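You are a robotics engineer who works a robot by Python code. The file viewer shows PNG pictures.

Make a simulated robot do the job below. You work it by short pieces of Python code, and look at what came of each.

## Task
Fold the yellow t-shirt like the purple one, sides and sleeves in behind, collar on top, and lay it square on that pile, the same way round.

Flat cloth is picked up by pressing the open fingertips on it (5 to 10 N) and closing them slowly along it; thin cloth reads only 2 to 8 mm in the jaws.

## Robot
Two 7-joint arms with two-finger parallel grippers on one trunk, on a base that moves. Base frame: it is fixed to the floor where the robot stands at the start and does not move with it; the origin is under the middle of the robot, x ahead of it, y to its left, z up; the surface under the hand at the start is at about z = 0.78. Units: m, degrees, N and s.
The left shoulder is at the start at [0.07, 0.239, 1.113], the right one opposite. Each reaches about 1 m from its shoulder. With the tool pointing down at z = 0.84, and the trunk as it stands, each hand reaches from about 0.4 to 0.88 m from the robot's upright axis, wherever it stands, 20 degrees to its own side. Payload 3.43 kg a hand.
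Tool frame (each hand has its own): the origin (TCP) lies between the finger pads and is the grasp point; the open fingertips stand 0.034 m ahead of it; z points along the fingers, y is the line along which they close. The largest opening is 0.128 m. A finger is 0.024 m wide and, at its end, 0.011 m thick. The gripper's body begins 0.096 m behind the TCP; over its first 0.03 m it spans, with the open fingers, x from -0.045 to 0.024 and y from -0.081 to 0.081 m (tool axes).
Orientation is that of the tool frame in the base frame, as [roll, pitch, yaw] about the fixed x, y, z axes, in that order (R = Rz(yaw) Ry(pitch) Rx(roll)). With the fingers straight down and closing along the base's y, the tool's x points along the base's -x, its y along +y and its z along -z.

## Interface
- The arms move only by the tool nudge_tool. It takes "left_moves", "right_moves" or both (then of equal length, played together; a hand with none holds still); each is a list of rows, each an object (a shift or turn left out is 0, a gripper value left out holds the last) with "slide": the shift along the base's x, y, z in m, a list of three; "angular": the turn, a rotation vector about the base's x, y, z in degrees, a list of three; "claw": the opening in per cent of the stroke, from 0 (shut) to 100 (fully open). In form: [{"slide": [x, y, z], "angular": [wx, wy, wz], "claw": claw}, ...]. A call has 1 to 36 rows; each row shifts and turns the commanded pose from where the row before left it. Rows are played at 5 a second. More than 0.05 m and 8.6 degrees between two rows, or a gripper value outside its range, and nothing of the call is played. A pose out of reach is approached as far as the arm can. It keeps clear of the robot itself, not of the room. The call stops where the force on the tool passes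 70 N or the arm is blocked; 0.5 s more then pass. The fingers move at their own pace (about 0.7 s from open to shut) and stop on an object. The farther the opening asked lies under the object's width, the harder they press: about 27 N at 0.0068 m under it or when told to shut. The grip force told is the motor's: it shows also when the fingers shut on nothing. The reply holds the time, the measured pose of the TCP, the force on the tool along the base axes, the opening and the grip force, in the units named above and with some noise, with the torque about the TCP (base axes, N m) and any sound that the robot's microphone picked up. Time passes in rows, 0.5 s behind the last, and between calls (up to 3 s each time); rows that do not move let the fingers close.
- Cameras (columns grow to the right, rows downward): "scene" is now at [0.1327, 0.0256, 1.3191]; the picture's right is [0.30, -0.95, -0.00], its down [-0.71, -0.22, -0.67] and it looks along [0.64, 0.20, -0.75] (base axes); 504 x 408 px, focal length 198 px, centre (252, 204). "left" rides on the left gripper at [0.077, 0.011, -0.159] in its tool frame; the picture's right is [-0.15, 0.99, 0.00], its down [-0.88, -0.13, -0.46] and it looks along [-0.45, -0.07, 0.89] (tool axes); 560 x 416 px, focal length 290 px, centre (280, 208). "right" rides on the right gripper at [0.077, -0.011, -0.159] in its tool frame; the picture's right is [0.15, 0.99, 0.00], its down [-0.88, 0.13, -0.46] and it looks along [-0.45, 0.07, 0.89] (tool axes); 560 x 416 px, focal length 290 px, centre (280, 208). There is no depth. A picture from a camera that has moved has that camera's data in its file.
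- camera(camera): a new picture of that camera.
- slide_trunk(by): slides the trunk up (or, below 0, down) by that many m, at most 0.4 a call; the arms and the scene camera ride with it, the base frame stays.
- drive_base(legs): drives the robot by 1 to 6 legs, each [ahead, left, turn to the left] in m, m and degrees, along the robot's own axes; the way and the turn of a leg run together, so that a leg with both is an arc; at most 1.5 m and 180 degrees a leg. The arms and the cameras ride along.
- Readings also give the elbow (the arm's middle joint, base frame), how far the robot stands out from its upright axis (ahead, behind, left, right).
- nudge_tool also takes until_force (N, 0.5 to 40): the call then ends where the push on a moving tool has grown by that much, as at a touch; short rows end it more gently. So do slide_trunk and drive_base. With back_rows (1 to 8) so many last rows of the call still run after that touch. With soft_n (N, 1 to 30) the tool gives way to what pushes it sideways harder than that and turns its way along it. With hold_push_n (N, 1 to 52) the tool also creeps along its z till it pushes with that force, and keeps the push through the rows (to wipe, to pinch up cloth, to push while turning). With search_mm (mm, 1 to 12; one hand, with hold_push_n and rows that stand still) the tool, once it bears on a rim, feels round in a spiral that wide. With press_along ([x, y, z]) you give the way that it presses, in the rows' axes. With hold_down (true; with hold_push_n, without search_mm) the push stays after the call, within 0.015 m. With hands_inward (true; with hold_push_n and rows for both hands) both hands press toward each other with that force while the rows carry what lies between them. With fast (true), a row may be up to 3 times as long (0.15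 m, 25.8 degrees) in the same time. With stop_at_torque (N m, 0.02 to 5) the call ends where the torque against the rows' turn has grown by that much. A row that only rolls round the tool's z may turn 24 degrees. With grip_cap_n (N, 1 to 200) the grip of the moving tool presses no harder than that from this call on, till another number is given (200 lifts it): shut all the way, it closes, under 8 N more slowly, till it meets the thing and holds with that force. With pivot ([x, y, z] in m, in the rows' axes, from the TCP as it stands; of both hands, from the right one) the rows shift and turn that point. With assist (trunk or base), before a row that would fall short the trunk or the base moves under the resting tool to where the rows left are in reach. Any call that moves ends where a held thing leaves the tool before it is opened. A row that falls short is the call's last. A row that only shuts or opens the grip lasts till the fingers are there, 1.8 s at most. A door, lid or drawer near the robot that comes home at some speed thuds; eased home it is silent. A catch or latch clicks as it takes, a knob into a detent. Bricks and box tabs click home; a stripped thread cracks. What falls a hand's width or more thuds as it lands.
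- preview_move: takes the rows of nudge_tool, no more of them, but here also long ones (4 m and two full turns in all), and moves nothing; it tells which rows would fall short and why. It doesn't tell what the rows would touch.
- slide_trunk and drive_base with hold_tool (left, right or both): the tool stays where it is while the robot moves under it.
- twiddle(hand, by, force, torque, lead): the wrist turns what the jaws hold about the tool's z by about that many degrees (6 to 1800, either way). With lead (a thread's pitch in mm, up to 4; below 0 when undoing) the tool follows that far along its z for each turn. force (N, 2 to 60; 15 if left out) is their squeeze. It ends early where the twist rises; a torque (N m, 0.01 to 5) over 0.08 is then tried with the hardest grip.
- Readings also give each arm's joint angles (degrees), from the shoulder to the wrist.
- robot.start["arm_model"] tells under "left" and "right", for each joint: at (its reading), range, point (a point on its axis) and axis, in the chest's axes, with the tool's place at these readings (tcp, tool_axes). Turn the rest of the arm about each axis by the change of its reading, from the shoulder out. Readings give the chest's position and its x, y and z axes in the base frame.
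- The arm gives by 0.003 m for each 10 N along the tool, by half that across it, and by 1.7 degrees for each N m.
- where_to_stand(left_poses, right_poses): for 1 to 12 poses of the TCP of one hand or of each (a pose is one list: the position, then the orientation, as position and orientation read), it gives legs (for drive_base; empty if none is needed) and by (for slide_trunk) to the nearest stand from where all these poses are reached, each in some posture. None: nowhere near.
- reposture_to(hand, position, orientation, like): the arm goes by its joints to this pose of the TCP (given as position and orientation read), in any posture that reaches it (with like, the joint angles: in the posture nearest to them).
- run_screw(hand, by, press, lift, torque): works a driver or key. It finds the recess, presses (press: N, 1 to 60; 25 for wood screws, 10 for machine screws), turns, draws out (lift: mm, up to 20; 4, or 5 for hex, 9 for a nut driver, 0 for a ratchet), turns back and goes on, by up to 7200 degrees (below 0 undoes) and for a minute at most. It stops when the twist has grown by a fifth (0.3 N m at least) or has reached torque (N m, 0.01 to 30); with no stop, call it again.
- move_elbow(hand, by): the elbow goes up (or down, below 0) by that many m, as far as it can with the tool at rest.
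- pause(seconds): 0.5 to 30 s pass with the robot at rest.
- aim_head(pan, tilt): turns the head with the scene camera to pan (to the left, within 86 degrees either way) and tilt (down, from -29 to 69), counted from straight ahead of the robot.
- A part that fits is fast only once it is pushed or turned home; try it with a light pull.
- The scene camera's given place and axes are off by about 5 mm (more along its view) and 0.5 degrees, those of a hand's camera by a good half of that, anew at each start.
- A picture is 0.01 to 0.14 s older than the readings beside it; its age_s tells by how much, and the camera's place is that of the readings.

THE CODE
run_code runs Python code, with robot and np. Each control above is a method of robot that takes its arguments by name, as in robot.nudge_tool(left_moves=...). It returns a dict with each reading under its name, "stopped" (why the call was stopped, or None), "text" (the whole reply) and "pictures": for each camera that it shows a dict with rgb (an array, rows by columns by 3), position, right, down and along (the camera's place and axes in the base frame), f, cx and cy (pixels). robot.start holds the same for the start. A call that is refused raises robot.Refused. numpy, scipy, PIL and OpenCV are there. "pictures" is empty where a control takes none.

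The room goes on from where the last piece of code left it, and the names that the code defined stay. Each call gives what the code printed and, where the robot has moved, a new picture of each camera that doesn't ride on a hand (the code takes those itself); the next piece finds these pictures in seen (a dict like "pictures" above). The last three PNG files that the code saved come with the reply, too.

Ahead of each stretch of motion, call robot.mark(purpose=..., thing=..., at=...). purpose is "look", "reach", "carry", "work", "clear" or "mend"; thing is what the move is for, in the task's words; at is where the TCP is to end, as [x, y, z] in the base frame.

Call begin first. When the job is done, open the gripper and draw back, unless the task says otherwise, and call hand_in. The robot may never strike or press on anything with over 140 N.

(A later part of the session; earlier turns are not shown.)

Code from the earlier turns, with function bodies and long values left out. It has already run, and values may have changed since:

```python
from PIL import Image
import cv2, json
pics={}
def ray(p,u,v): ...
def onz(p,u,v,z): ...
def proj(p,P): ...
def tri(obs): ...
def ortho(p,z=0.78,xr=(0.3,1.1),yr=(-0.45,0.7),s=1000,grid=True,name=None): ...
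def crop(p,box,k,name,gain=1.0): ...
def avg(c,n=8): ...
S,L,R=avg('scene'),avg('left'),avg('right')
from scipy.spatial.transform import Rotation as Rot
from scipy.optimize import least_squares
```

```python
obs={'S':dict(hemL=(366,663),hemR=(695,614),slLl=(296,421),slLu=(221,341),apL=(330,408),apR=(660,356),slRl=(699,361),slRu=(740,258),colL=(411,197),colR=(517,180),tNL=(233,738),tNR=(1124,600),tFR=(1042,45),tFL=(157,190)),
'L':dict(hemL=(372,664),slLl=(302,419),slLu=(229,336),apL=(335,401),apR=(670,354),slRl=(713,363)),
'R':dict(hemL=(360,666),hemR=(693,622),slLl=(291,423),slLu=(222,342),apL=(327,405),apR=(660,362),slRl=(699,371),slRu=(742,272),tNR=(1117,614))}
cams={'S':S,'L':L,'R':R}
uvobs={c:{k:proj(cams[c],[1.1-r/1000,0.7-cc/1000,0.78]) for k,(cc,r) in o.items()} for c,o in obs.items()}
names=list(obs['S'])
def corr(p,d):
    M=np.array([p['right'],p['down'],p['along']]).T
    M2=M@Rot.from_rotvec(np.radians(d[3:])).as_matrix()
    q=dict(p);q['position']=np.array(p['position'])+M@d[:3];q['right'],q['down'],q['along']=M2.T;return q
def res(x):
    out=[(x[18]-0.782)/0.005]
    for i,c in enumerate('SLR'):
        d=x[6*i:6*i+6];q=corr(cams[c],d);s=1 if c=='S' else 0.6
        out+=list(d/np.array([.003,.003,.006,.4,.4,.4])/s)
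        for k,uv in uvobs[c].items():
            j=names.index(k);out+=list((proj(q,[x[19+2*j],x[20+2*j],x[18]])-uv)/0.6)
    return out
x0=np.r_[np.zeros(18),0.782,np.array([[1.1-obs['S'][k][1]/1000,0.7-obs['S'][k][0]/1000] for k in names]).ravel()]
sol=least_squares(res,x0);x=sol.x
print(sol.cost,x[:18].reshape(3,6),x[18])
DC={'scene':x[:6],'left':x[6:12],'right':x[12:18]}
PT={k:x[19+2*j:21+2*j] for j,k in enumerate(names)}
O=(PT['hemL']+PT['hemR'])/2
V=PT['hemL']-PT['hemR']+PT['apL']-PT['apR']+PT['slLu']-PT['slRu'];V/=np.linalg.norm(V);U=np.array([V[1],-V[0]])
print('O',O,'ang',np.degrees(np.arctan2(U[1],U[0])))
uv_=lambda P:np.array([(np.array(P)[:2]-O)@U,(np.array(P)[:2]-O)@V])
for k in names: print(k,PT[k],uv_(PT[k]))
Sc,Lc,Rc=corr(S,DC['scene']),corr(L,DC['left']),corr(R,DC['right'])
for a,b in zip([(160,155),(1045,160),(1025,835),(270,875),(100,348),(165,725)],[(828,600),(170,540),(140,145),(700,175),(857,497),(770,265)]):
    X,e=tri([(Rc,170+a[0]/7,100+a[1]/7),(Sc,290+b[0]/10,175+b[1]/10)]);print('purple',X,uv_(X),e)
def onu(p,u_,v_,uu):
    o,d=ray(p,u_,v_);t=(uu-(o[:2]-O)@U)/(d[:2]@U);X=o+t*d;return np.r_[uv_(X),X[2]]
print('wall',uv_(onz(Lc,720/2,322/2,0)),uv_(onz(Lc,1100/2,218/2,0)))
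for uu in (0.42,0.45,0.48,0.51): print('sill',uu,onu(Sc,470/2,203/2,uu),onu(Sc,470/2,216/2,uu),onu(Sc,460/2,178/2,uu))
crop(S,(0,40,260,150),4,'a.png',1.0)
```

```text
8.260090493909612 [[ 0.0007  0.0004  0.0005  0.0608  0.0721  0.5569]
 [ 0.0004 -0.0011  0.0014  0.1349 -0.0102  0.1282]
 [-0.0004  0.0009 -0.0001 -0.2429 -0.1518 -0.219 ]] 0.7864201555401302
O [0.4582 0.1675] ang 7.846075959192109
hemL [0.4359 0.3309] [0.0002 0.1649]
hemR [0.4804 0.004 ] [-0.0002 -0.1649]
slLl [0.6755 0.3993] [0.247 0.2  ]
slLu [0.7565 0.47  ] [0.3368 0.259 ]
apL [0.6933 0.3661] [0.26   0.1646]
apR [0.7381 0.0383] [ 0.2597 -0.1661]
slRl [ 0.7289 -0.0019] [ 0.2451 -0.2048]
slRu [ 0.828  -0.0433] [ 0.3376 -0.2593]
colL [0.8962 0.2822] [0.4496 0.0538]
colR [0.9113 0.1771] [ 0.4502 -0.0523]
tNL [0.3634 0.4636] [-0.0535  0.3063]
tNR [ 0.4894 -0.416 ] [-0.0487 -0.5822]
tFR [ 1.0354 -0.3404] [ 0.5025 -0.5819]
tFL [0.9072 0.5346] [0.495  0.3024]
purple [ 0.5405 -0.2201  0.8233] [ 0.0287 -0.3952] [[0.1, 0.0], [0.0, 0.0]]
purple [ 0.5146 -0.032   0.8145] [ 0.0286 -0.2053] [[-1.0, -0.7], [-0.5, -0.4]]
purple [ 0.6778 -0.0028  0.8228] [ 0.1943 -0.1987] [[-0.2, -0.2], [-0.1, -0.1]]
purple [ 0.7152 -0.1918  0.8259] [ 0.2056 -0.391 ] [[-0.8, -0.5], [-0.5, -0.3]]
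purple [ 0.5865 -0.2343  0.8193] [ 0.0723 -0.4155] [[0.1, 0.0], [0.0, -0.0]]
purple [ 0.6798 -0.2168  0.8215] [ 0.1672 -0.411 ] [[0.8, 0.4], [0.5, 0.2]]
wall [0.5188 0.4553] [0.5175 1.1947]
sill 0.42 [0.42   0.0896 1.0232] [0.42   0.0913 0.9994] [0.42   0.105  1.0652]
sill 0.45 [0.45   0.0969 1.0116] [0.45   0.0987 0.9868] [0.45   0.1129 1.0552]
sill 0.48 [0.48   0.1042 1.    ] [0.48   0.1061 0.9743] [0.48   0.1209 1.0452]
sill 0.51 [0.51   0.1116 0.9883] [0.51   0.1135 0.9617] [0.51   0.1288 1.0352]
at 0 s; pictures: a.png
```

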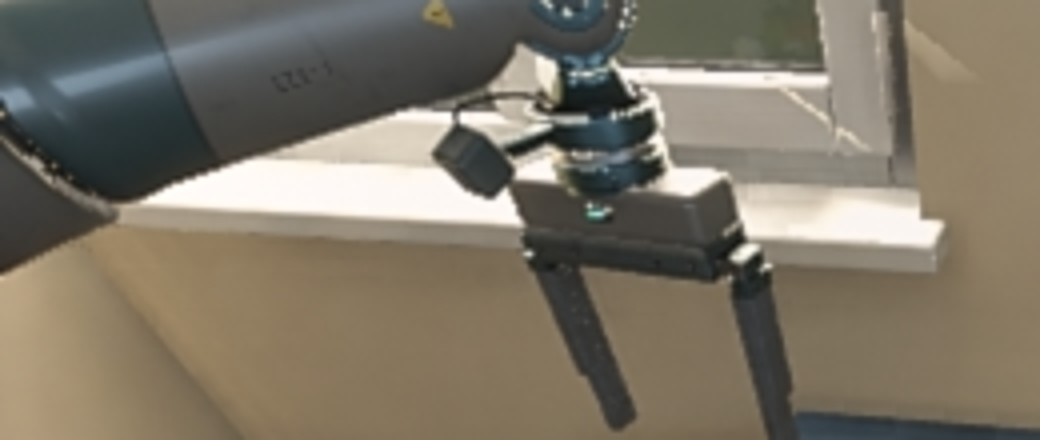

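```python
ANG=np.arctan2(U[1],U[0]); RS=Rot.from_euler('z',ANG)
ZT=0.784
def W(u,v,z): return np.r_[O+u*U+v*V,z]
def UVZ(P): return np.r_[uv_(P),P[2]]
AM=robot.start['arm_model']
def rodr(a,t):
    K=np.array([[0,-a[2],a[1]],[a[2],0,-a[0]],[-a[1],a[0],0]]);return np.eye(3)+np.sin(t)*K+(1-np.cos(t))*K@K
def fk(h,q):
    m=AM[h];Rm=np.eye(3);t=np.zeros(3);pts=[];axs=[]
    for i in range(7):
        a=np.array(m['axis'][i]);a=a/np.linalg.norm(a);p=np.array(m['point'][i])
        pts.append(Rm@p+t);axs.append(Rm@a)
        Ri=rodr(a,np.radians(q[i]-m['at'][i]))
        t=t+Rm@(p-Ri@p);Rm=Rm@Ri
    return Rm@np.array(m['tcp'])+t,Rm@np.array(m['tool_axes']).T,np.array(pts),np.array(axs)
def ik(h,P,Rt,q0,it=60):
    q=np.array(q0,float);rg=np.array(AM[h]['range']);mid=rg.mean(1);hw=(rg[:,1]-rg[:,0])/2
    for k in range(it):
        p,Rm,pts,axs=fk(h,q)
        e=np.r_[P-p,0.3*Rot.from_matrix(Rt@Rm.T).as_rotvec()]
        J=np.vstack([np.cross(axs,p-pts).T,0.3*axs.T])
        Ji=J.T@np.linalg.inv(J@J.T+1e-4*np.eye(6))
        s=(q-mid)/hw
        dq=Ji@e+(np.eye(7)-Ji@J)@(-0.15*s**5)*(k<it-8)
        dq*=min(1,0.3/np.abs(dq).max())
        q=np.clip(q+np.degrees(dq),rg[:,0],rg[:,1])
    p,Rm,pts,axs=fk(h,q)
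    return q,np.linalg.norm(P-p),np.degrees(Rot.from_matrix(Rt@Rm.T).magnitude()),pts
RD=Rot.from_matrix(np.diag([-1.,1,-1]))
def ori(az=0,tilt=0,roll=0):
    # shirt frame; wrist leans by tilt toward azimuth az (0 = toward the robot, + = toward its right); roll about the finger axis (+ = ccw seen from above)
    return RS*Rot.from_euler('z',az,degrees=True)*Rot.from_euler('y',-tilt,degrees=True)*Rot.from_euler('z',roll,degrees=True)*RD
print(ori(0,40,0).as_matrix())
def chk(h,poses,base,q0=None,show=True):
    bx,by,bh,dz=base;Rb=Rot.from_euler('z',bh,degrees=True)
    q=np.array(AM[h]['at'] if q0 is None else q0);ok=True
    for tip,r in poses:
        P=tip-r.apply([0,0,0.034])
        Pc=Rb.inv().apply(P-[bx+0.004,by,1.113+dz]);Rc_=(Rb.inv()*r).as_matrix()
        q,ep,er,pts=ik(h,Pc,Rc_,q)
        if show: print(h,np.round(UVZ(tip),3),np.round(q).astype(int),round(ep,3),round(er,1),'elb',np.round(pts[3]+[0,0,1.113+dz],2),'wr',np.round(pts[5]+[0,0,1.113+dz],2))
    return q
def arc(u,v0,vf,t,k=0.8):
    r=v0-vf;return W(u,vf+r*np.cos(np.pi*t),ZT+abs(r)*k*np.sin(np.pi*t))
ts=np.linspace(0,1,5)
for base in [(0.0,0.05,7.8,0.0),(0.03,0.08,7.8,0.1)]:
    print(base,'right flap')
    # roll sense: fingers point +u, flap goes from -v up to +v => rotation about -u => about -tool z => ccw from above
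    for h,u,v0 in [('left',0.31,-0.21),('right',0.02,-0.13)]:
        chk(h,[(arc(u,v0,-0.088,t),ori(0,40+15*t,180*t)) for t in ts],base)
```

```text
[[-0.7589 -0.1365  0.6368]
 [-0.1046  0.9906  0.0877]
 [-0.6428  0.     -0.766 ]]
(0.0, 0.05, 7.8, 0.0) right flap
left [ 0.31  -0.21   0.784] [  87   -8 -108   67 -127   67  -90] 0.0 0.0 elb [0.48 0.15 1.09] wr [ 0.6  -0.16  0.99]
left [ 0.31  -0.174  0.853] [  94   -2 -107   78 -128   71  -42] 0.0 0.0 elb [0.49 0.19 1.14] wr [ 0.59 -0.12  1.05]
left [ 0.31  -0.088  0.882] [  97   10 -107   92 -133   72    6] 0.0 0.0 elb [0.49 0.28 1.15] wr [ 0.58 -0.03  1.06]
left [ 0.31  -0.002  0.853] [  91   21 -106  101 -145   72   52] 0.0 0.0 elb [0.48 0.37 1.12] wr [0.57 0.05 1.02]
left [0.31  0.034 0.784] [  81   26 -105  101 -160   71   97] 0.0 0.0 elb [0.46 0.4  1.04] wr [0.55 0.09 0.94]
right [ 0.02  -0.13   0.784] [  93   17 -121  142 -143   96  -47] 0.0 0.0 elb [ 0.48 -0.34  1.12] wr [ 0.31 -0.08  0.99]
right [ 0.02  -0.118  0.808] [  99   10 -125  144 -141   97  -84] 0.0 0.0 elb [ 0.49 -0.29  1.16] wr [ 0.3  -0.06  1.  ]
right [ 0.02  -0.088  0.818] [ 105    0 -129  142 -139   95 -118] 0.0 0.0 elb [ 0.48 -0.21  1.21] wr [ 0.29 -0.03  1.  ]
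right [ 0.02  -0.058  0.808] [ 110  -13 -136  138 -137   91 -151] 0.0 0.0 elb [ 0.46 -0.12  1.24] wr [ 0.28 -0.    0.98]
right [ 0.02  -0.046  0.784] [ 115  -23 -146  135 -136   84 -172] 0.042 13.7 elb [ 0.43 -0.06  1.26] wr [ 0.29 -0.01  0.95]
(0.03, 0.08, 7.8, 0.1) right flap
left [ 0.31  -0.21   0.784] [  78  -13 -111   62 -136   65  -85] 0.0 0.0 elb [0.47 0.12 1.12] wr [ 0.57 -0.18  0.99]
left [ 0.31  -0.174  0.853] [  85   -6 -111   76 -136   70  -35] 0.0 0.0 elb [0.49 0.16 1.17] wr [ 0.56 -0.15  1.05]
left [ 0.31  -0.088  0.882] [  89    6 -112   92 -142   73   15] 0.0 0.0 elb [0.49 0.25 1.19] wr [ 0.54 -0.06  1.06]
left [ 0.31  -0.002  0.853] [  84   17 -113  100 -155   73   61] 0.0 0.0 elb [0.48 0.33 1.16] wr [0.53 0.03 1.02]
left [0.31  0.034 0.784] [  79   18 -120   97 -164   70  115] 0.01 2.6 elb [0.47 0.34 1.12] wr [0.52 0.06 0.94]
right [ 0.02  -0.13   0.784] [  77   20 -128  139 -161  101  -49] 0.0 0.0 elb [ 0.46 -0.36  1.1 ] wr [ 0.28 -0.1   0.99]
right [ 0.02  -0.118  0.808] [  84   11 -135  141 -158  103  -82] 0.0 0.0 elb [ 0.49 -0.3   1.15] wr [ 0.27 -0.09  1.  ]
right [ 0.02  -0.088  0.818] [  90   -2 -141  140 -153  103 -114] 0.0 0.0 elb [ 0.49 -0.21  1.19] wr [ 0.25 -0.06  1.  ]
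right [ 0.02  -0.058  0.808] [  92  -15 -146  135 -148  102 -147] 0.0 0.0 elb [ 0.48 -0.11  1.2 ] wr [ 0.24 -0.03  0.98]
right [ 0.02  -0.046  0.784] [  93  -23 -147  130 -144   98 -172] 0.034 16.2 elb [ 0.45 -0.06  1.21] wr [0.23 0.01 0.96]
at 0 s; pictures: none, as the robot has not moved
```

```python
base=(0.11,0.09,7.8,0.0)
ts=np.linspace(0,1,4)
def lat(tilt,yaw):  # lean the wrist to the left (+) by tilt, after a yaw about the vertical
    return RS*Rot.from_euler('x',-tilt,degrees=True)*Rot.from_euler('z',yaw,degrees=True)*RD
for dz in (0.0,0.1):
  base=(0.11,0.09,7.8,dz)
  print('dz',dz,'right flap')
  chk('left',[(arc(0.035,-0.153,-0.088,t),lat(60*t,90)) for t in ts],base)
  chk('right',[(arc(0.33,-0.21,-0.088,t),lat(10*t,-10+20*t)) for t in ts],base)
  print('left flap')
  chk('right',[(arc(0.035,0.153,0.088,t),lat(-60*t,-90)) for t in ts],base)
  chk('left',[(arc(0.33,0.21,0.088,t),lat(-20*t,10-20*t)) for t in ts],base)
  print('cross')
  chk('left',[(W(0.41-0.39*t,0.075,ZT+0.15*np.sin(np.pi*t)),ori(0,55*t,0)) for t in ts],base)
  chk('right',[(W(0.41-0.39*t,-0.075,ZT+0.15*np.sin(np.pi*t)),ori(0,55*t,0)) for t in ts],base)
```

```text
dz 0.0 right flap
left [ 0.035 -0.153  0.784] [  93   -2 -103  112  -92   77   24] 0.0 0.0 elb [0.49 0.19 1.13] wr [ 0.39 -0.12  1.05]
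left [ 0.035 -0.12   0.829] [  88   16  -94  129 -102   69   24] 0.0 0.0 elb [0.49 0.32 1.1 ] wr [0.39 0.   1.08]
left [ 0.035 -0.056  0.829] [  69   39  -81  139 -110   59    8] 0.0 0.0 elb [0.4  0.48 0.99] wr [0.39 0.15 1.04]
left [ 0.035 -0.023  0.784] [  46   53  -74  133 -101   35  -25] 0.0 0.0 elb [0.28 0.56 0.92] wr [0.39 0.24 0.92]
right [ 0.33  -0.21   0.784] [  89   30  -99   82  -89   81 -117] 0.0 0.0 elb [ 0.45 -0.42  1.11] wr [ 0.68 -0.18  1.05]
right [ 0.33  -0.149  0.869] [  99   21 -101   80  -82   86 -119] 0.0 0.0 elb [ 0.47 -0.37  1.17] wr [ 0.68 -0.1   1.14]
right [ 0.33  -0.027  0.869] [  99    5 -102   67  -81   89 -122] 0.0 0.0 elb [ 0.49 -0.24  1.17] wr [0.68 0.03 1.14]
right [0.33  0.034 0.784] [  90   -7 -102   54  -88   89 -129] 0.0 0.0 elb [ 0.49 -0.16  1.1 ] wr [0.68 0.11 1.05]
left flap
right [0.035 0.153 0.784] [  92  -10 -102  102  -90   78   22] 0.0 0.0 elb [ 0.48 -0.13  1.13] wr [0.39 0.18 1.05]
right [0.035 0.121 0.829] [  89    7  -95  121 -102   68   26] 0.0 0.0 elb [ 0.49 -0.26  1.11] wr [0.39 0.06 1.08]
right [0.035 0.056 0.829] [  71   29  -84  135 -114   61   16] 0.0 0.0 elb [ 0.44 -0.42  0.99] wr [ 0.39 -0.09  1.04]
right [0.035 0.023 0.784] [  44   42  -72  132 -112   41  -14] 0.0 0.0 elb [ 0.31 -0.51  0.88] wr [ 0.39 -0.18  0.92]
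left [0.33  0.21  0.784] [  89   36  -98   83  -89   81 -123] 0.0 0.0 elb [0.43 0.46 1.11] wr [0.68 0.24 1.05]
left [0.33  0.149 0.869] [ 100   26 -103   82  -84   88 -122] 0.0 0.0 elb [0.46 0.4  1.17] wr [0.68 0.15 1.14]
left [0.33  0.027 0.869] [ 100    8 -106   71  -82   91 -123] 0.0 0.0 elb [0.49 0.27 1.18] wr [ 0.68 -0.    1.13]
left [ 0.33  -0.034  0.784] [  91   -5 -108   57  -89   93 -129] 0.0 0.0 elb [0.49 0.17 1.11] wr [ 0.68 -0.1   1.04]
cross
left [0.41  0.075 0.784] [  88   13  -97   55  -87   83 -138] 0.0 0.0 elb [0.49 0.3  1.1 ] wr [0.76 0.11 1.05]
left [0.28  0.075 0.914] [ 104   30 -100  109  -97   80 -100] 0.0 0.0 elb [0.44 0.42 1.2 ] wr [0.55 0.11 1.17]
left [0.15  0.075 0.914] [ 110   28 -108  144 -120   88  -60] 0.006 0.9 elb [0.44 0.41 1.24] wr [0.35 0.1  1.13]
left [0.02  0.075 0.784] [  93  -23 -147  144 -138  115   15] 0.074 13.5 elb [0.45 0.05 1.11] wr [0.18 0.04 0.9 ]
right [ 0.41  -0.075  0.784] [  87    5  -97   48  -87   83 -137] 0.0 0.0 elb [ 0.49 -0.25  1.09] wr [ 0.76 -0.04  1.05]
right [ 0.28  -0.075  0.914] [ 105   22 -101  105  -96   79  -96] 0.0 0.0 elb [ 0.46 -0.37  1.21] wr [ 0.55 -0.04  1.17]
right [ 0.15  -0.075  0.914] [ 112   16 -109  139 -116   86  -54] 0.0 0.0 elb [ 0.46 -0.33  1.26] wr [ 0.34 -0.05  1.13]
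right [ 0.02  -0.075  0.784] [  94  -23 -142  144 -132  115    7] 0.034 7.7 elb [ 0.45 -0.05  1.11] wr [ 0.18 -0.03  0.92]
dz 0.1 right flap
left [ 0.035 -0.153  0.784] [  79   -2 -106  108 -105   79   23] 0.0 0.0 elb [0.48 0.19 1.13] wr [ 0.39 -0.12  1.05]
left [ 0.035 -0.12   0.829] [  74   17  -97  125 -116   71   20] 0.0 0.0 elb [0.47 0.33 1.1 ] wr [0.39 0.   1.08]
left [ 0.035 -0.056  0.829] [  53   39  -80  132 -120   58   -2] 0.0 0.0 elb [0.35 0.48 1.  ] wr [0.39 0.15 1.04]
left [ 0.035 -0.023  0.784] [ 37  50 -76 122 -97  30 -42] 0.0 0.0 elb [0.25 0.55 0.98] wr [0.39 0.24 0.92]
right [ 0.33  -0.21   0.784] [  80   28  -98   78  -96   76 -119] 0.0 0.0 elb [ 0.45 -0.41  1.14] wr [ 0.68 -0.18  1.05]
right [ 0.33  -0.149  0.869] [  89   21 -101   79  -90   82 -119] 0.0 0.0 elb [ 0.48 -0.36  1.2 ] wr [ 0.68 -0.1   1.14]
right [ 0.33  -0.027  0.869] [  89    4 -102   66  -89   84 -121] 0.0 0.0 elb [ 0.5  -0.24  1.2 ] wr [0.68 0.03 1.14]
right [0.33  0.034 0.784] [  80   -9 -102   47  -96   84 -132] 0.0 0.0 elb [ 0.48 -0.14  1.13] wr [0.68 0.11 1.05]
left flap
right [0.035 0.153 0.784] [  78  -10 -105   98 -103   79   21] 0.0 0.0 elb [ 0.47 -0.14  1.12] wr [0.39 0.18 1.05]
right [0.035 0.121 0.829] [  75    8  -98  118 -115   70   23] 0.0 0.0 elb [ 0.48 -0.27  1.1 ] wr [0.39 0.06 1.08]
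right [0.035 0.056 0.829] [  54   30  -83  129 -124   60    5] 0.0 0.0 elb [ 0.39 -0.42  0.99] wr [ 0.39 -0.09  1.04]
right [0.035 0.023 0.784] [  35   41  -74  121 -110   35  -30] 0.0 0.0 elb [ 0.27 -0.5   0.94] wr [ 0.39 -0.18  0.92]
left [0.33  0.21  0.784] [  79   34  -98   79  -96   75 -124] 0.0 0.0 elb [0.43 0.45 1.14] wr [0.68 0.24 1.05]
left [0.33  0.149 0.869] [  90   26 -102   81  -92   83 -121] 0.0 0.0 elb [0.46 0.4  1.21] wr [0.68 0.15 1.14]
left [0.33  0.027 0.869] [  91    8 -106   70  -90   87 -121] 0.0 0.0 elb [0.49 0.26 1.21] wr [ 0.68 -0.    1.13]
left [ 0.33  -0.034  0.784] [  81   -7 -107   50  -98   89 -131] 0.0 0.0 elb [0.48 0.16 1.14] wr [ 0.68 -0.1   1.04]
cross
left [0.41  0.075 0.784] [  79   10  -96   48  -92   77 -141] 0.0 0.0 elb [0.48 0.28 1.13] wr [0.76 0.11 1.05]
left [0.28  0.075 0.914] [  93   30 -101  109 -109   77  -97] 0.0 0.0 elb [0.45 0.42 1.23] wr [0.55 0.11 1.17]
left [0.15  0.075 0.914] [  94   27 -113  143 -137   93  -59] 0.0 0.0 elb [0.46 0.4  1.23] wr [0.34 0.1  1.13]
left [0.02  0.075 0.784] [  75  -13 -147  144 -157  115   -3] 0.084 17.4 elb [0.46 0.12 1.08] wr [0.15 0.06 0.97]
right [ 0.41  -0.075  0.784] [  79    3  -96   41  -93   78 -141] 0.0 0.0 elb [ 0.49 -0.23  1.13] wr [ 0.76 -0.04  1.05]
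right [ 0.28  -0.075  0.914] [  94   22 -103  105 -108   77  -93] 0.0 0.0 elb [ 0.48 -0.37  1.24] wr [ 0.55 -0.04  1.17]
right [ 0.15  -0.075  0.914] [  98   15 -116  138 -132   90  -51] 0.0 0.0 elb [ 0.48 -0.32  1.26] wr [ 0.34 -0.05  1.13]
right [ 0.02  -0.075  0.784] [  79  -23 -147  138 -145  115    0] 0.043 8.7 elb [ 0.44 -0.06  1.11] wr [ 0.14 -0.02  0.96]
at 0 s; pictures: none, as the robot has not moved
```

```python
print('jars',[onz(Sc,110/2,435/2,z) for z in (0.80,0.84)],[onz(Sc,75/2,470/2,z) for z in (0.80,0.84)])
ST={}
def upd(r):
    for k,v in r.items():
        if k not in('pictures','text'): ST[k]=v
    return r
upd(robot.start)
def pose(h):
    r=Rot.from_euler('xyz',ST[h+'_orientation'],degrees=True)
    return np.array(ST[h+'_position'])+r.apply([0,0,0.034]),r
def rep(r):
    upd(r);print('t',r.get('time'),'stopped:',r['stopped'])
    for h in('left','right'):
        p,o=pose(h);print(' ',h,'tip',UVZ(p),'F',ST[h+'_contact_force'],'w',ST[h+'_grip_width'],ST[h+'_grip_force'],'q',np.round(ST[h+'_joint angles']).astype(int),'elb',ST[h+'_elbow'])
    return r
def cam(c,n=4): return corr(avg(c,n),DC[c])
def orthoS(p,z=None,ur=(-0.08,0.52),vr=(-0.48,0.32),s=1400,name=None,gain=1.0,grid=True,marks=()):
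    z=ZT if z is None else z
    us=np.arange(ur[1],ur[0],-1/s);vs=np.arange(vr[1],vr[0],-1/s)
    A,B=np.meshgrid(us,vs,indexing='ij')
    P=np.concatenate([O+A[...,None]*U+B[...,None]*V,np.full(A.shape+(1,),z)],-1)
    uv=proj(p,P).astype(np.float32);uv[((P-np.array(p['position']))@np.array(p['along']))<=0]=-100
    im=cv2.remap(np.clip(p['rgb']*float(gain),0,255).astype(np.uint8),uv[...,0]-0.5,uv[...,1]-0.5,cv2.INTER_CUBIC)
    px=lambda u,v:(int(round((vr[1]-v)*s)),int(round((ur[1]-u)*s)))
    if grid:
        g=im.copy()
        uu=np.arange(np.ceil(ur[0]*20)/20,ur[1],0.05);vv=np.arange(np.ceil(vr[0]*20)/20,vr[1],0.05)
        for u in uu: cv2.line(g,px(u,vr[0]),px(u,vr[1]),(255,255,255),1)
        for v in vv: cv2.line(g,px(ur[0],v),px(ur[1],v),(255,255,255),1)
        im=cv2.addWeighted(im,0.8,g,0.2,0)
        for u in uu: cv2.putText(im,f'{u:.2f}',(2,px(u,0)[1]-2),0,0.4,(255,255,255),1)
        for v in vv: cv2.putText(im,f'{v:.2f}',(px(0,v)[0]+2,12),0,0.4,(255,255,255),1)
    for u,v in marks: cv2.circle(im,px(u,v),3,(255,0,0),-1)
    if name: Image.fromarray(im).save(name)
    return im
robot.mark(purpose='reach',thing='yellow t-shirt',at=W(0.025,-0.153,0.82).tolist())
r=rep(robot.drive_base(legs=[[0.113,0.082,7.6]]))
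print(r['text'])
MK=[uv_(PT[k]) for k in names]
for c in('scene','left','right'): orthoS(cam(c),name=f'o_{c}.png',marks=MK)
```

```text
jars [array([0.3312, 0.7762, 0.8   ]), array([0.3159, 0.7182, 0.84  ])] [array([0.2628, 0.7646, 0.8   ]), array([0.2528, 0.7075, 0.84  ])]
t 2.3 stopped: None
  left tip [0.2076 0.3634 0.9826] F [0.3, 0.3, 0.2] w 0.128 0.0 q [ 113   60 -100  102  -77   98 -138] elb [0.317, 0.716, 1.202]
  right tip [ 0.1514 -0.1252  1.0772] F [0.0, -0.4, -0.2] w 0.128 0.0 q [ 116   28  -88  105  -63   98 -100] elb [0.575, -0.267, 1.29]
time: 2.3
left_position: [0.6142, 0.5559, 1.0166]
left_orientation: [-179.8, -0.1, -172.4]
left_contact_force: [0.3, 0.3, 0.2]
left_torque: [-0.05, 0.05, 0.01]
left_grip_width: 0.128
left_grip_force: 0.0
left_joint angles: [113.1, 60.4, -99.7, 102.2, -76.7, 97.7, -138.1]
left_elbow: [0.317, 0.716, 1.202]
right_position: [0.6254, 0.0642, 1.1112]
right_orientation: [-179.8, -0.3, -172.8]
right_contact_force: [0.0, -0.4, -0.2]
right_torque: [0.07, -0.02, 0.0]
right_grip_width: 0.128
right_grip_force: 0.0
right_joint angles: [116.5, 27.9, -87.6, 105.3, -63.3, 97.8, -100.1]
right_elbow: [0.575, -0.267, 1.29]
trunk travel left (down, up): [-0.593, 0.347]
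robot x, y, heading: [0.0992, 0.0885, 7.1]
stands out: [0.62, 0.3, 0.68, 0.48]
chest position: [0.1082, 0.0888, 1.1129]
chest axes: [[0.9917, 0.1285, -0.0041], [-0.1285, 0.9917, -0.0012], [0.0039, 0.0018, 1.0]]
head pan, tilt: [17.3, 48.0]
at 2 s; pictures: scene, o_scene.png, o_left.png, o_right.png
```

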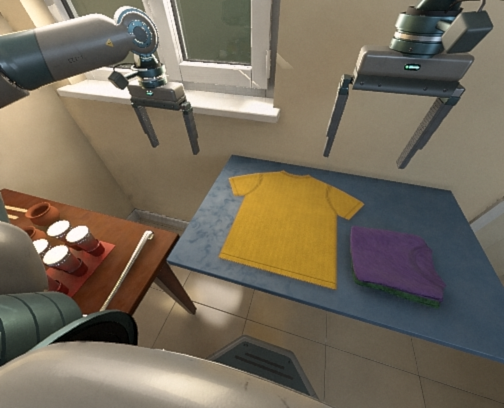

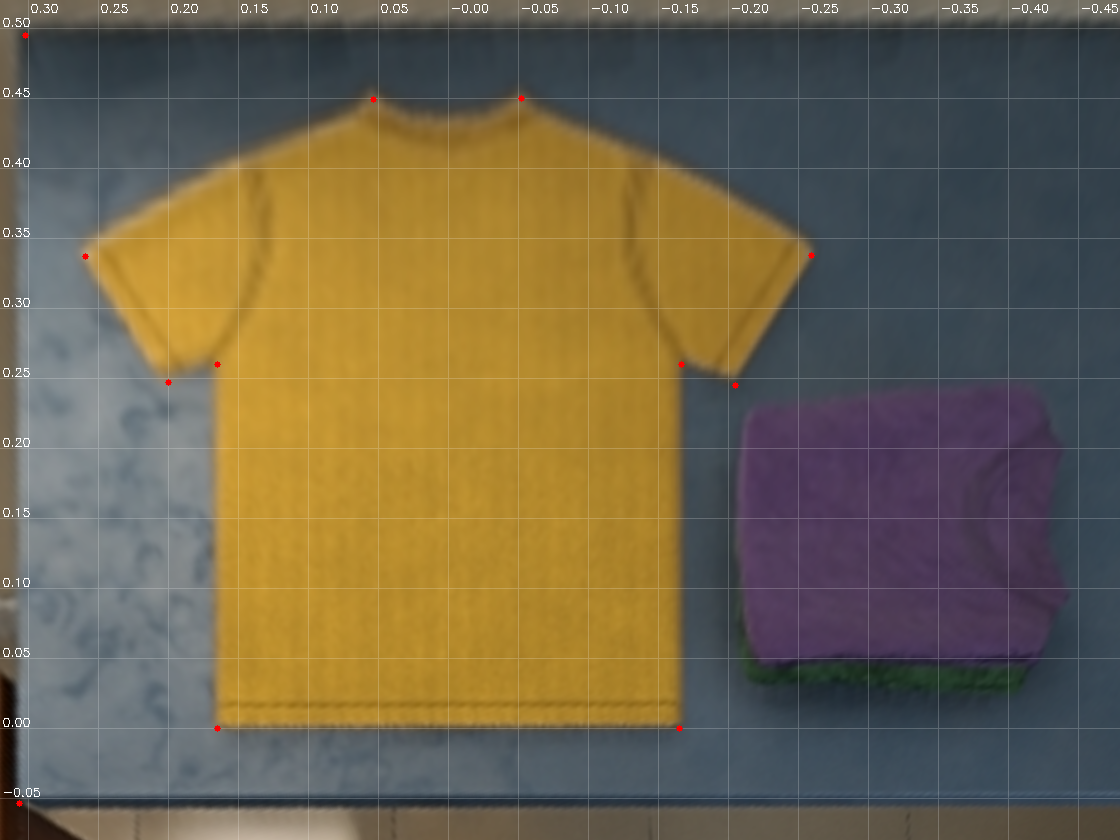

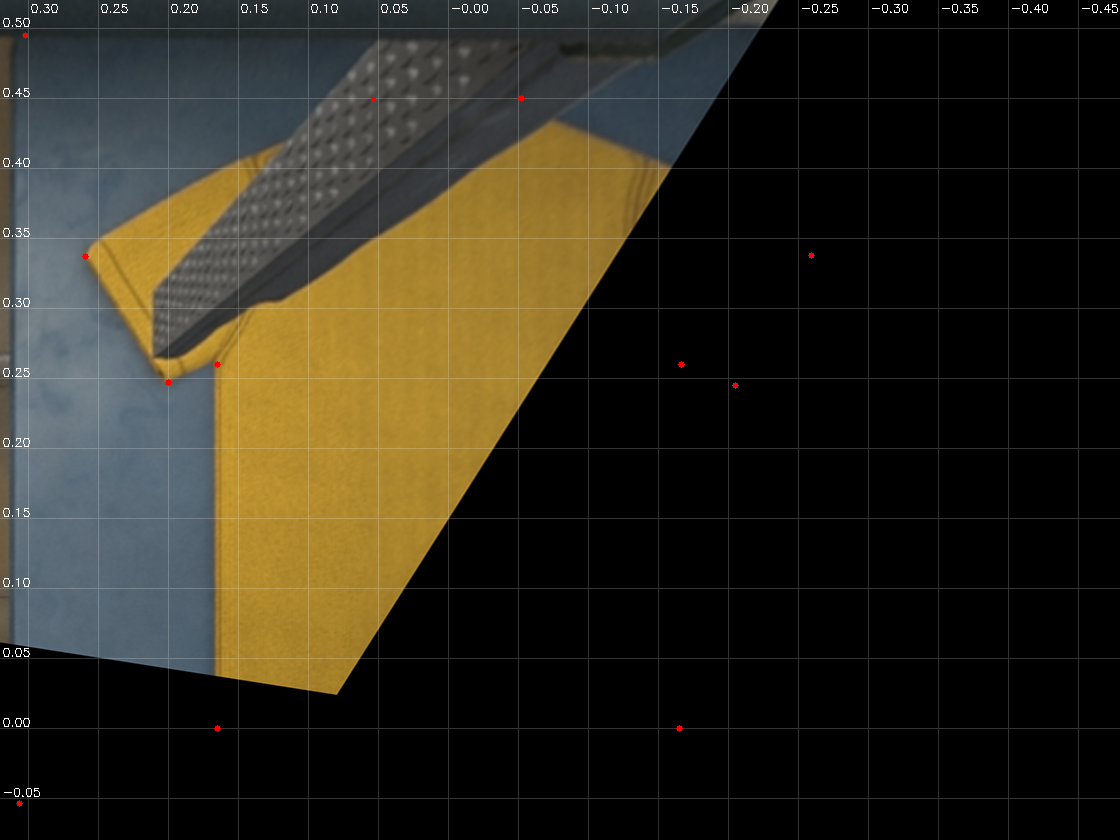

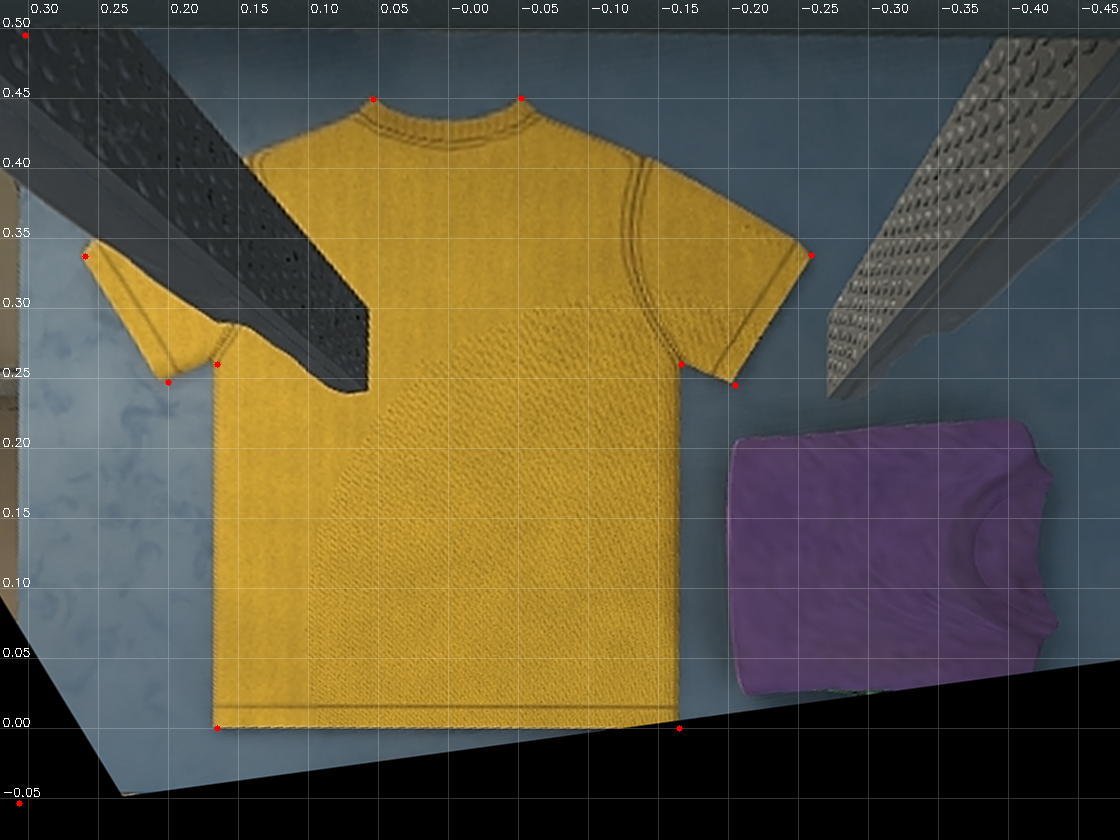

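```python
from scipy.interpolate import PchipInterpolator
from scipy.spatial.transform import Slerp
def pc(mm): return float(np.clip(mm/128*100,0,100))
def torows(h,seq,start=None):
    # seq: list of (tip, rot, opening mm or None)
    p,r=pose(h) if start is None else start
    P=p-r.apply([0,0,0.034]);rows=[]
    for tip,rr,w in seq:
        Q=np.array(tip)-rr.apply([0,0,0.034])
        row={'slide':(Q-P).tolist(),'angular':np.degrees((rr*r.inv()).as_rotvec()).tolist()}
        if w is not None: row['claw']=pc(w)
        rows.append(row);P,r=Q,rr
    return rows
def path(h,wps,n,ease=0.5,start=None):
    # wps: list of (t, tip, rot, opening)
    p,r=pose(h) if start is None else start
    T=[0]+[w[0] for w in wps]
    f=PchipInterpolator(T,np.array([p]+[w[1] for w in wps]))
    sl=Slerp(T,Rot.concatenate([r]+[w[2] for w in wps]))
    ws=[w[3] for w in wps]
    out=[]
    for i in range(1,n+1):
        t=i/n;t=(1-ease)*t+ease*(3*t*t-2*t**3);t=min(t,1)
        w=None if ws[0] is None else float(np.interp(t,T,[ST[h+'_grip_width']*1000]+ws))
        out.append((f(t),sl(t),w))
    return out
def lim(rows): return round(max(np.linalg.norm(r['slide']) for r in rows),3),round(max(np.linalg.norm(r['angular']) for r in rows),1)
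def go(l=None,r=None,preview=False,**kw):
    a={}
    if l: a['left_moves']=torows('left',l)
    if r: a['right_moves']=torows('right',r)
    print({k:lim(v) for k,v in a.items()})
    if preview:
        x=robot.preview_move(**a);print(x['text']);return x
    return rep(robot.nudge_tool(**a,**kw))
gl=(0.027,-0.153);gr=(0.332,-0.225)
l=path('left',[(0.55,W(0.07,0.03,0.92),lat(0,55),60),(1,W(*gl,ZT+0.035),lat(0,90),36)],18)
r_=path('right',[(0.55,W(0.29,-0.205,0.94),lat(0,6),60),(1,W(*gr,ZT+0.035),lat(0,10),36)],18)
x=go(l,r_,preview=True)
```

```text
{'left_moves': (np.float64(0.043), np.float64(7.0)), 'right_moves': (np.float64(0.025), np.float64(0.8))}
every row is in reach
at 2 s; pictures: scene
```

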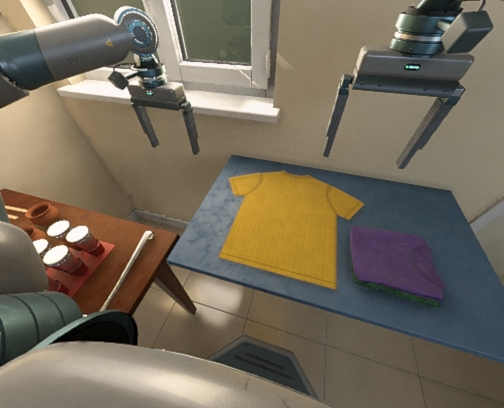

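```python
robot.mark(purpose='reach',thing='right hem corner and right sleeve of the yellow t-shirt',at=W(*gl,ZT+0.034).tolist())
x=go(l,r_)
def handpic(h,name,marks=(),gain=1.2,k=2):
    p=cam(h,3);im=np.clip(p['rgb']*float(gain),0,255).astype(np.uint8)
    im=cv2.resize(im,None,fx=k,fy=k,interpolation=cv2.INTER_CUBIC)
    for P in marks:
        a=proj(p,P)*k;cv2.circle(im,(int(a[0]),int(a[1])),3,(255,0,0),-1)
    Image.fromarray(im).save(name);return p
def foot(h,z=None):
    p,r=pose(h);w=ST[h+'_grip_width']/2;out=[]
    for s in(-1,1):
        for dy in(w,w+0.011):
            for dx in(-0.012,0.012):
                q=p+r.apply([dx,s*dy,0])
                if z is not None:q[2]=z
                out.append(q)
    return out
pl=handpic('left','a.png',foot('left',ZT));pr=handpic('right','b.png',foot('right',ZT))
```

```text
{'left_moves': (np.float64(0.043), np.float64(7.0)), 'right_moves': (np.float64(0.025), np.float64(0.8))}
t 7.4 stopped: None
  left tip [ 0.0257 -0.1544  0.8203] F [0.3, 0.5, -0.1] w 0.035 0.1 q [ 106   -4 -108  114  -82   67   24] elb [0.559, 0.326, 1.221]
  right tip [ 0.3308 -0.2261  0.8194] F [0.2, -0.1, 0.3] w 0.035 0.3 q [  92   30  -97   82  -87   84 -139] elb [0.611, -0.28, 1.126]
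at 7 s; pictures: scene, a.png, b.png
```

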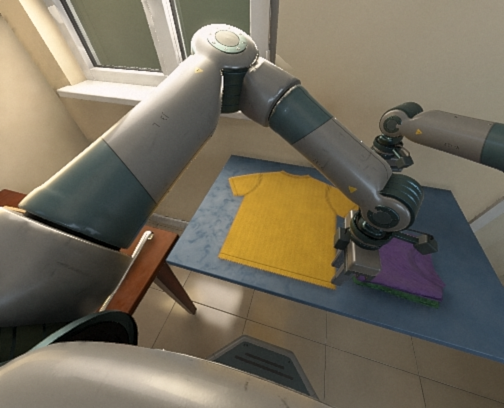

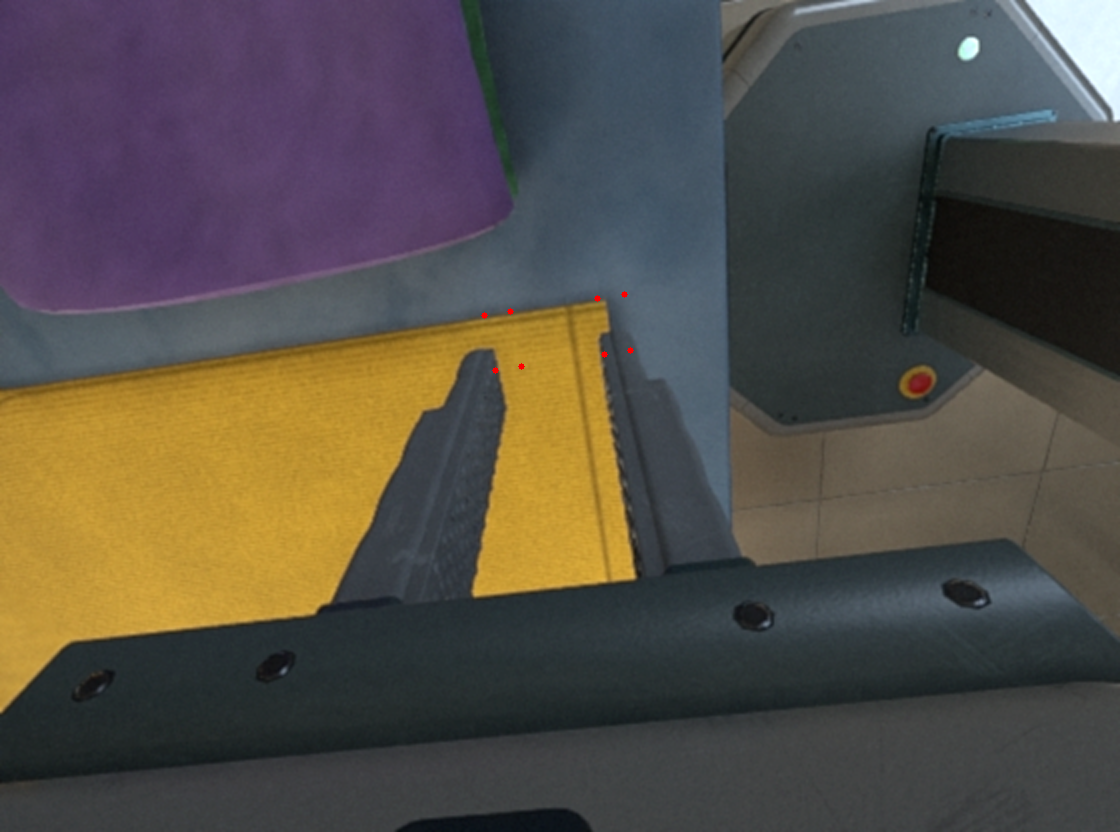

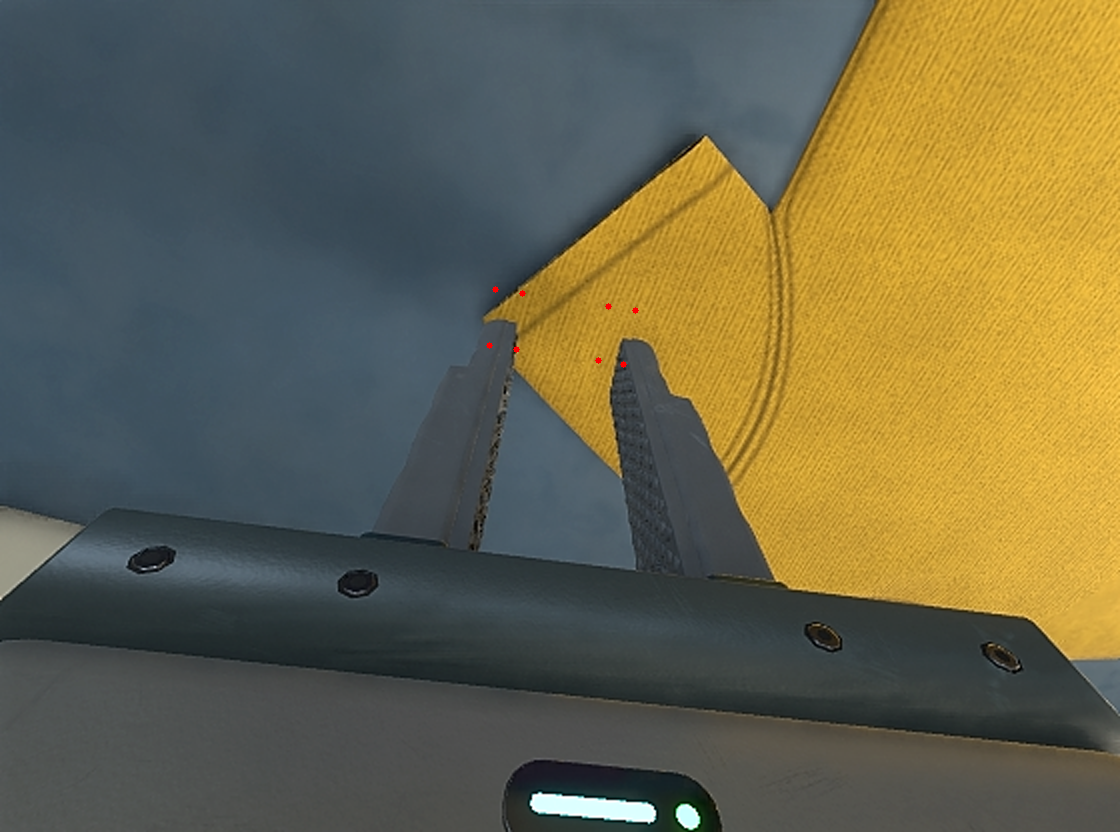

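```python
gl=(0.031,-0.151);gr=(0.332,-0.225)
l=path('left',[(1,W(*gl,ZT+0.006),lat(0,90),None)],4)
r_=path('right',[(1,W(*gr,ZT+0.006),lat(0,10),None)],4)
x=go(l,r_)
still=lambda n:[{'slide':[0,0,0]} for i in range(n)]
x=rep(robot.nudge_tool(left_moves=still(5),right_moves=still(5),hold_push_n=7))
print(x['text'][:600])
pl=handpic('left','a.png');pr=handpic('right','b.png')
```

```text
{'left_moves': (np.float64(0.009), np.float64(0.1)), 'right_moves': (np.float64(0.009), np.float64(0.0))}
t 8.8 stopped: None
  left tip [ 0.0309 -0.1508  0.79  ] F [-0.2, 0.1, 0.0] w 0.035 0.1 q [ 103   -4 -110  114  -86   66   25] elb [0.563, 0.324, 1.201]
  right tip [ 0.3317 -0.2256  0.7903] F [0.2, -0.1, 0.1] w 0.035 0.1 q [  90   30  -98   82  -89   82 -139] elb [0.611, -0.279, 1.109]
t 10.1 stopped: None
  left tip [ 0.0308 -0.151   0.7823] F [1.0, 0.9, 9.3] w 0.035 0.1 q [ 103   -4 -111  113  -87   65   25] elb [0.564, 0.323, 1.195]
  right tip [ 0.3318 -0.2256  0.7821] F [0.3, -0.8, 7.1] w 0.035 0.0 q [  89   30  -98   82  -90   81 -139] elb [0.611, -0.278, 1.105]
time: 10.1
left_position: [0.5092, 0.0219, 0.8163]
left_orientation: [-179.9, 0.2, -82.4]
left_contact_force: [1.0, 0.9, 9.3]
left_mean force: [0.19, 0.23, 1.68]
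left_torque: [0.01, 0.17, 0.01]
left_grip_width: 0.035
left_grip_force: 0.1
left_joint angles: [102.6, -4.5, -111.2, 113.2, -86.7, 65.2, 24.9]
left_elbow: [0.564, 0.323, 1.195]
right_position: [0.8174, -0.0108, 0.8161]
right_orientation: [-179.9, 0.4, -162.1]
right_contact_force: [0.3, -0.8, 7.1]
right_mean force: [0.49, -0.06, 2.21]
right_torque: [-0.01, 0.03, 0.02]
right_grip_width: 0.035
right_grip_force: 0.0
right_joint angles: [8
at 10 s; pictures: scene, a.png, b.png
```

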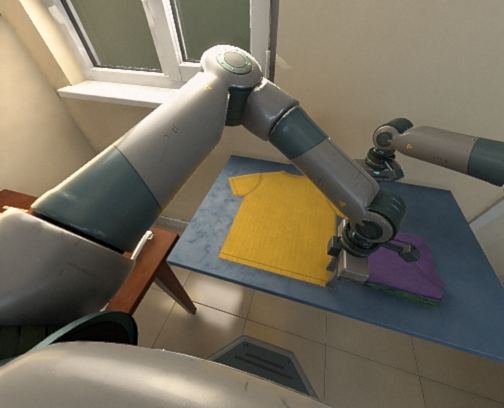

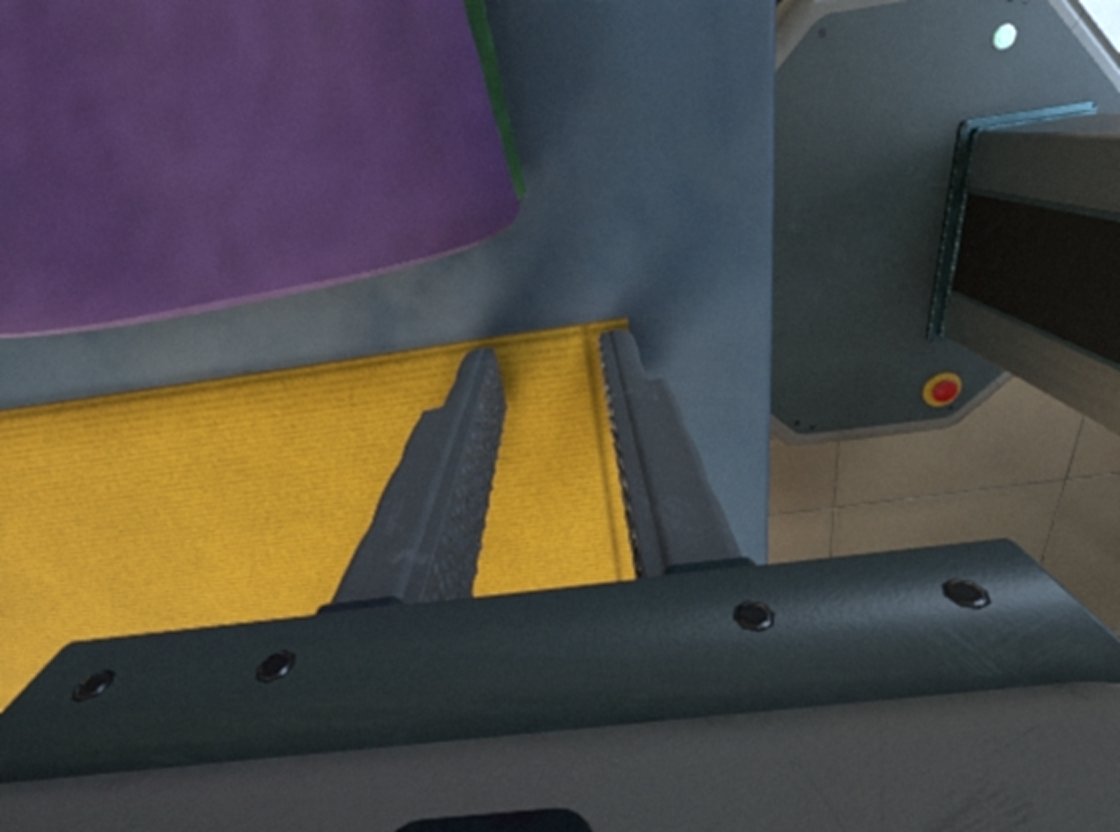

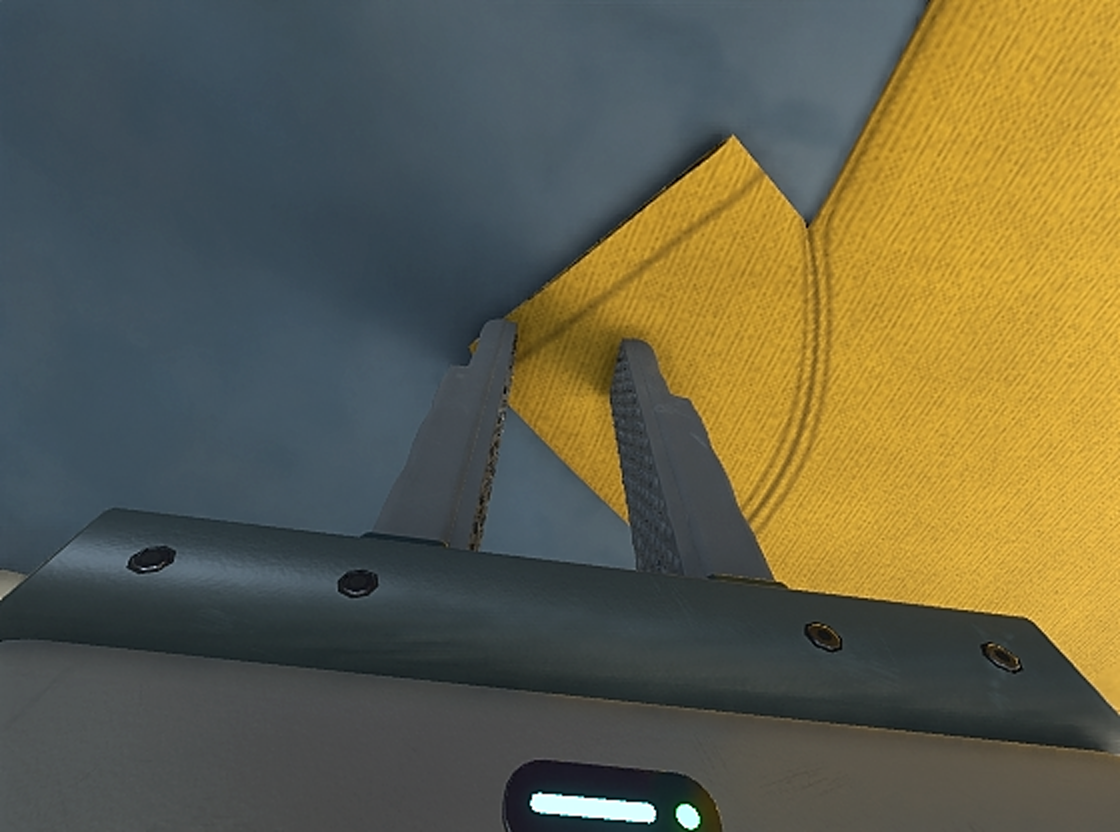

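```python
ZT=0.783
def D(du,dv,dz=0): return np.r_[du*U+dv*V,dz]
def closing(w0,shift,n=7,wend=13):
    ws=list(np.linspace(w0,wend,n)[1:])+[0,0,0]
    rows=[];prev=w0
    for w in ws:
        rows.append({'slide':(np.array(shift)*(prev-w)/w0).tolist(),'claw':pc(w)});prev=w
    return rows
x=rep(robot.nudge_tool(left_moves=closing(36,D(0.010,0)),right_moves=closing(36,D(-0.0025,0.014)),hold_push_n=7))
pl=handpic('left','a.png');pr=handpic('right','b.png')
```

```text
t 12.2 stopped: None
  left tip [ 0.0402 -0.1519  0.7824] F [-2.1, -0.1, 6.9] w 0.005 5.1 q [ 102   -4 -111  112  -86   66   23] elb [0.565, 0.326, 1.194]
  right tip [ 0.3295 -0.212   0.7821] F [0.9, -2.2, 7.3] w 0.0038 5.5 q [  89   29  -98   82  -90   81 -138] elb [0.614, -0.271, 1.103]
at 12 s; pictures: scene, a.png, b.png
```

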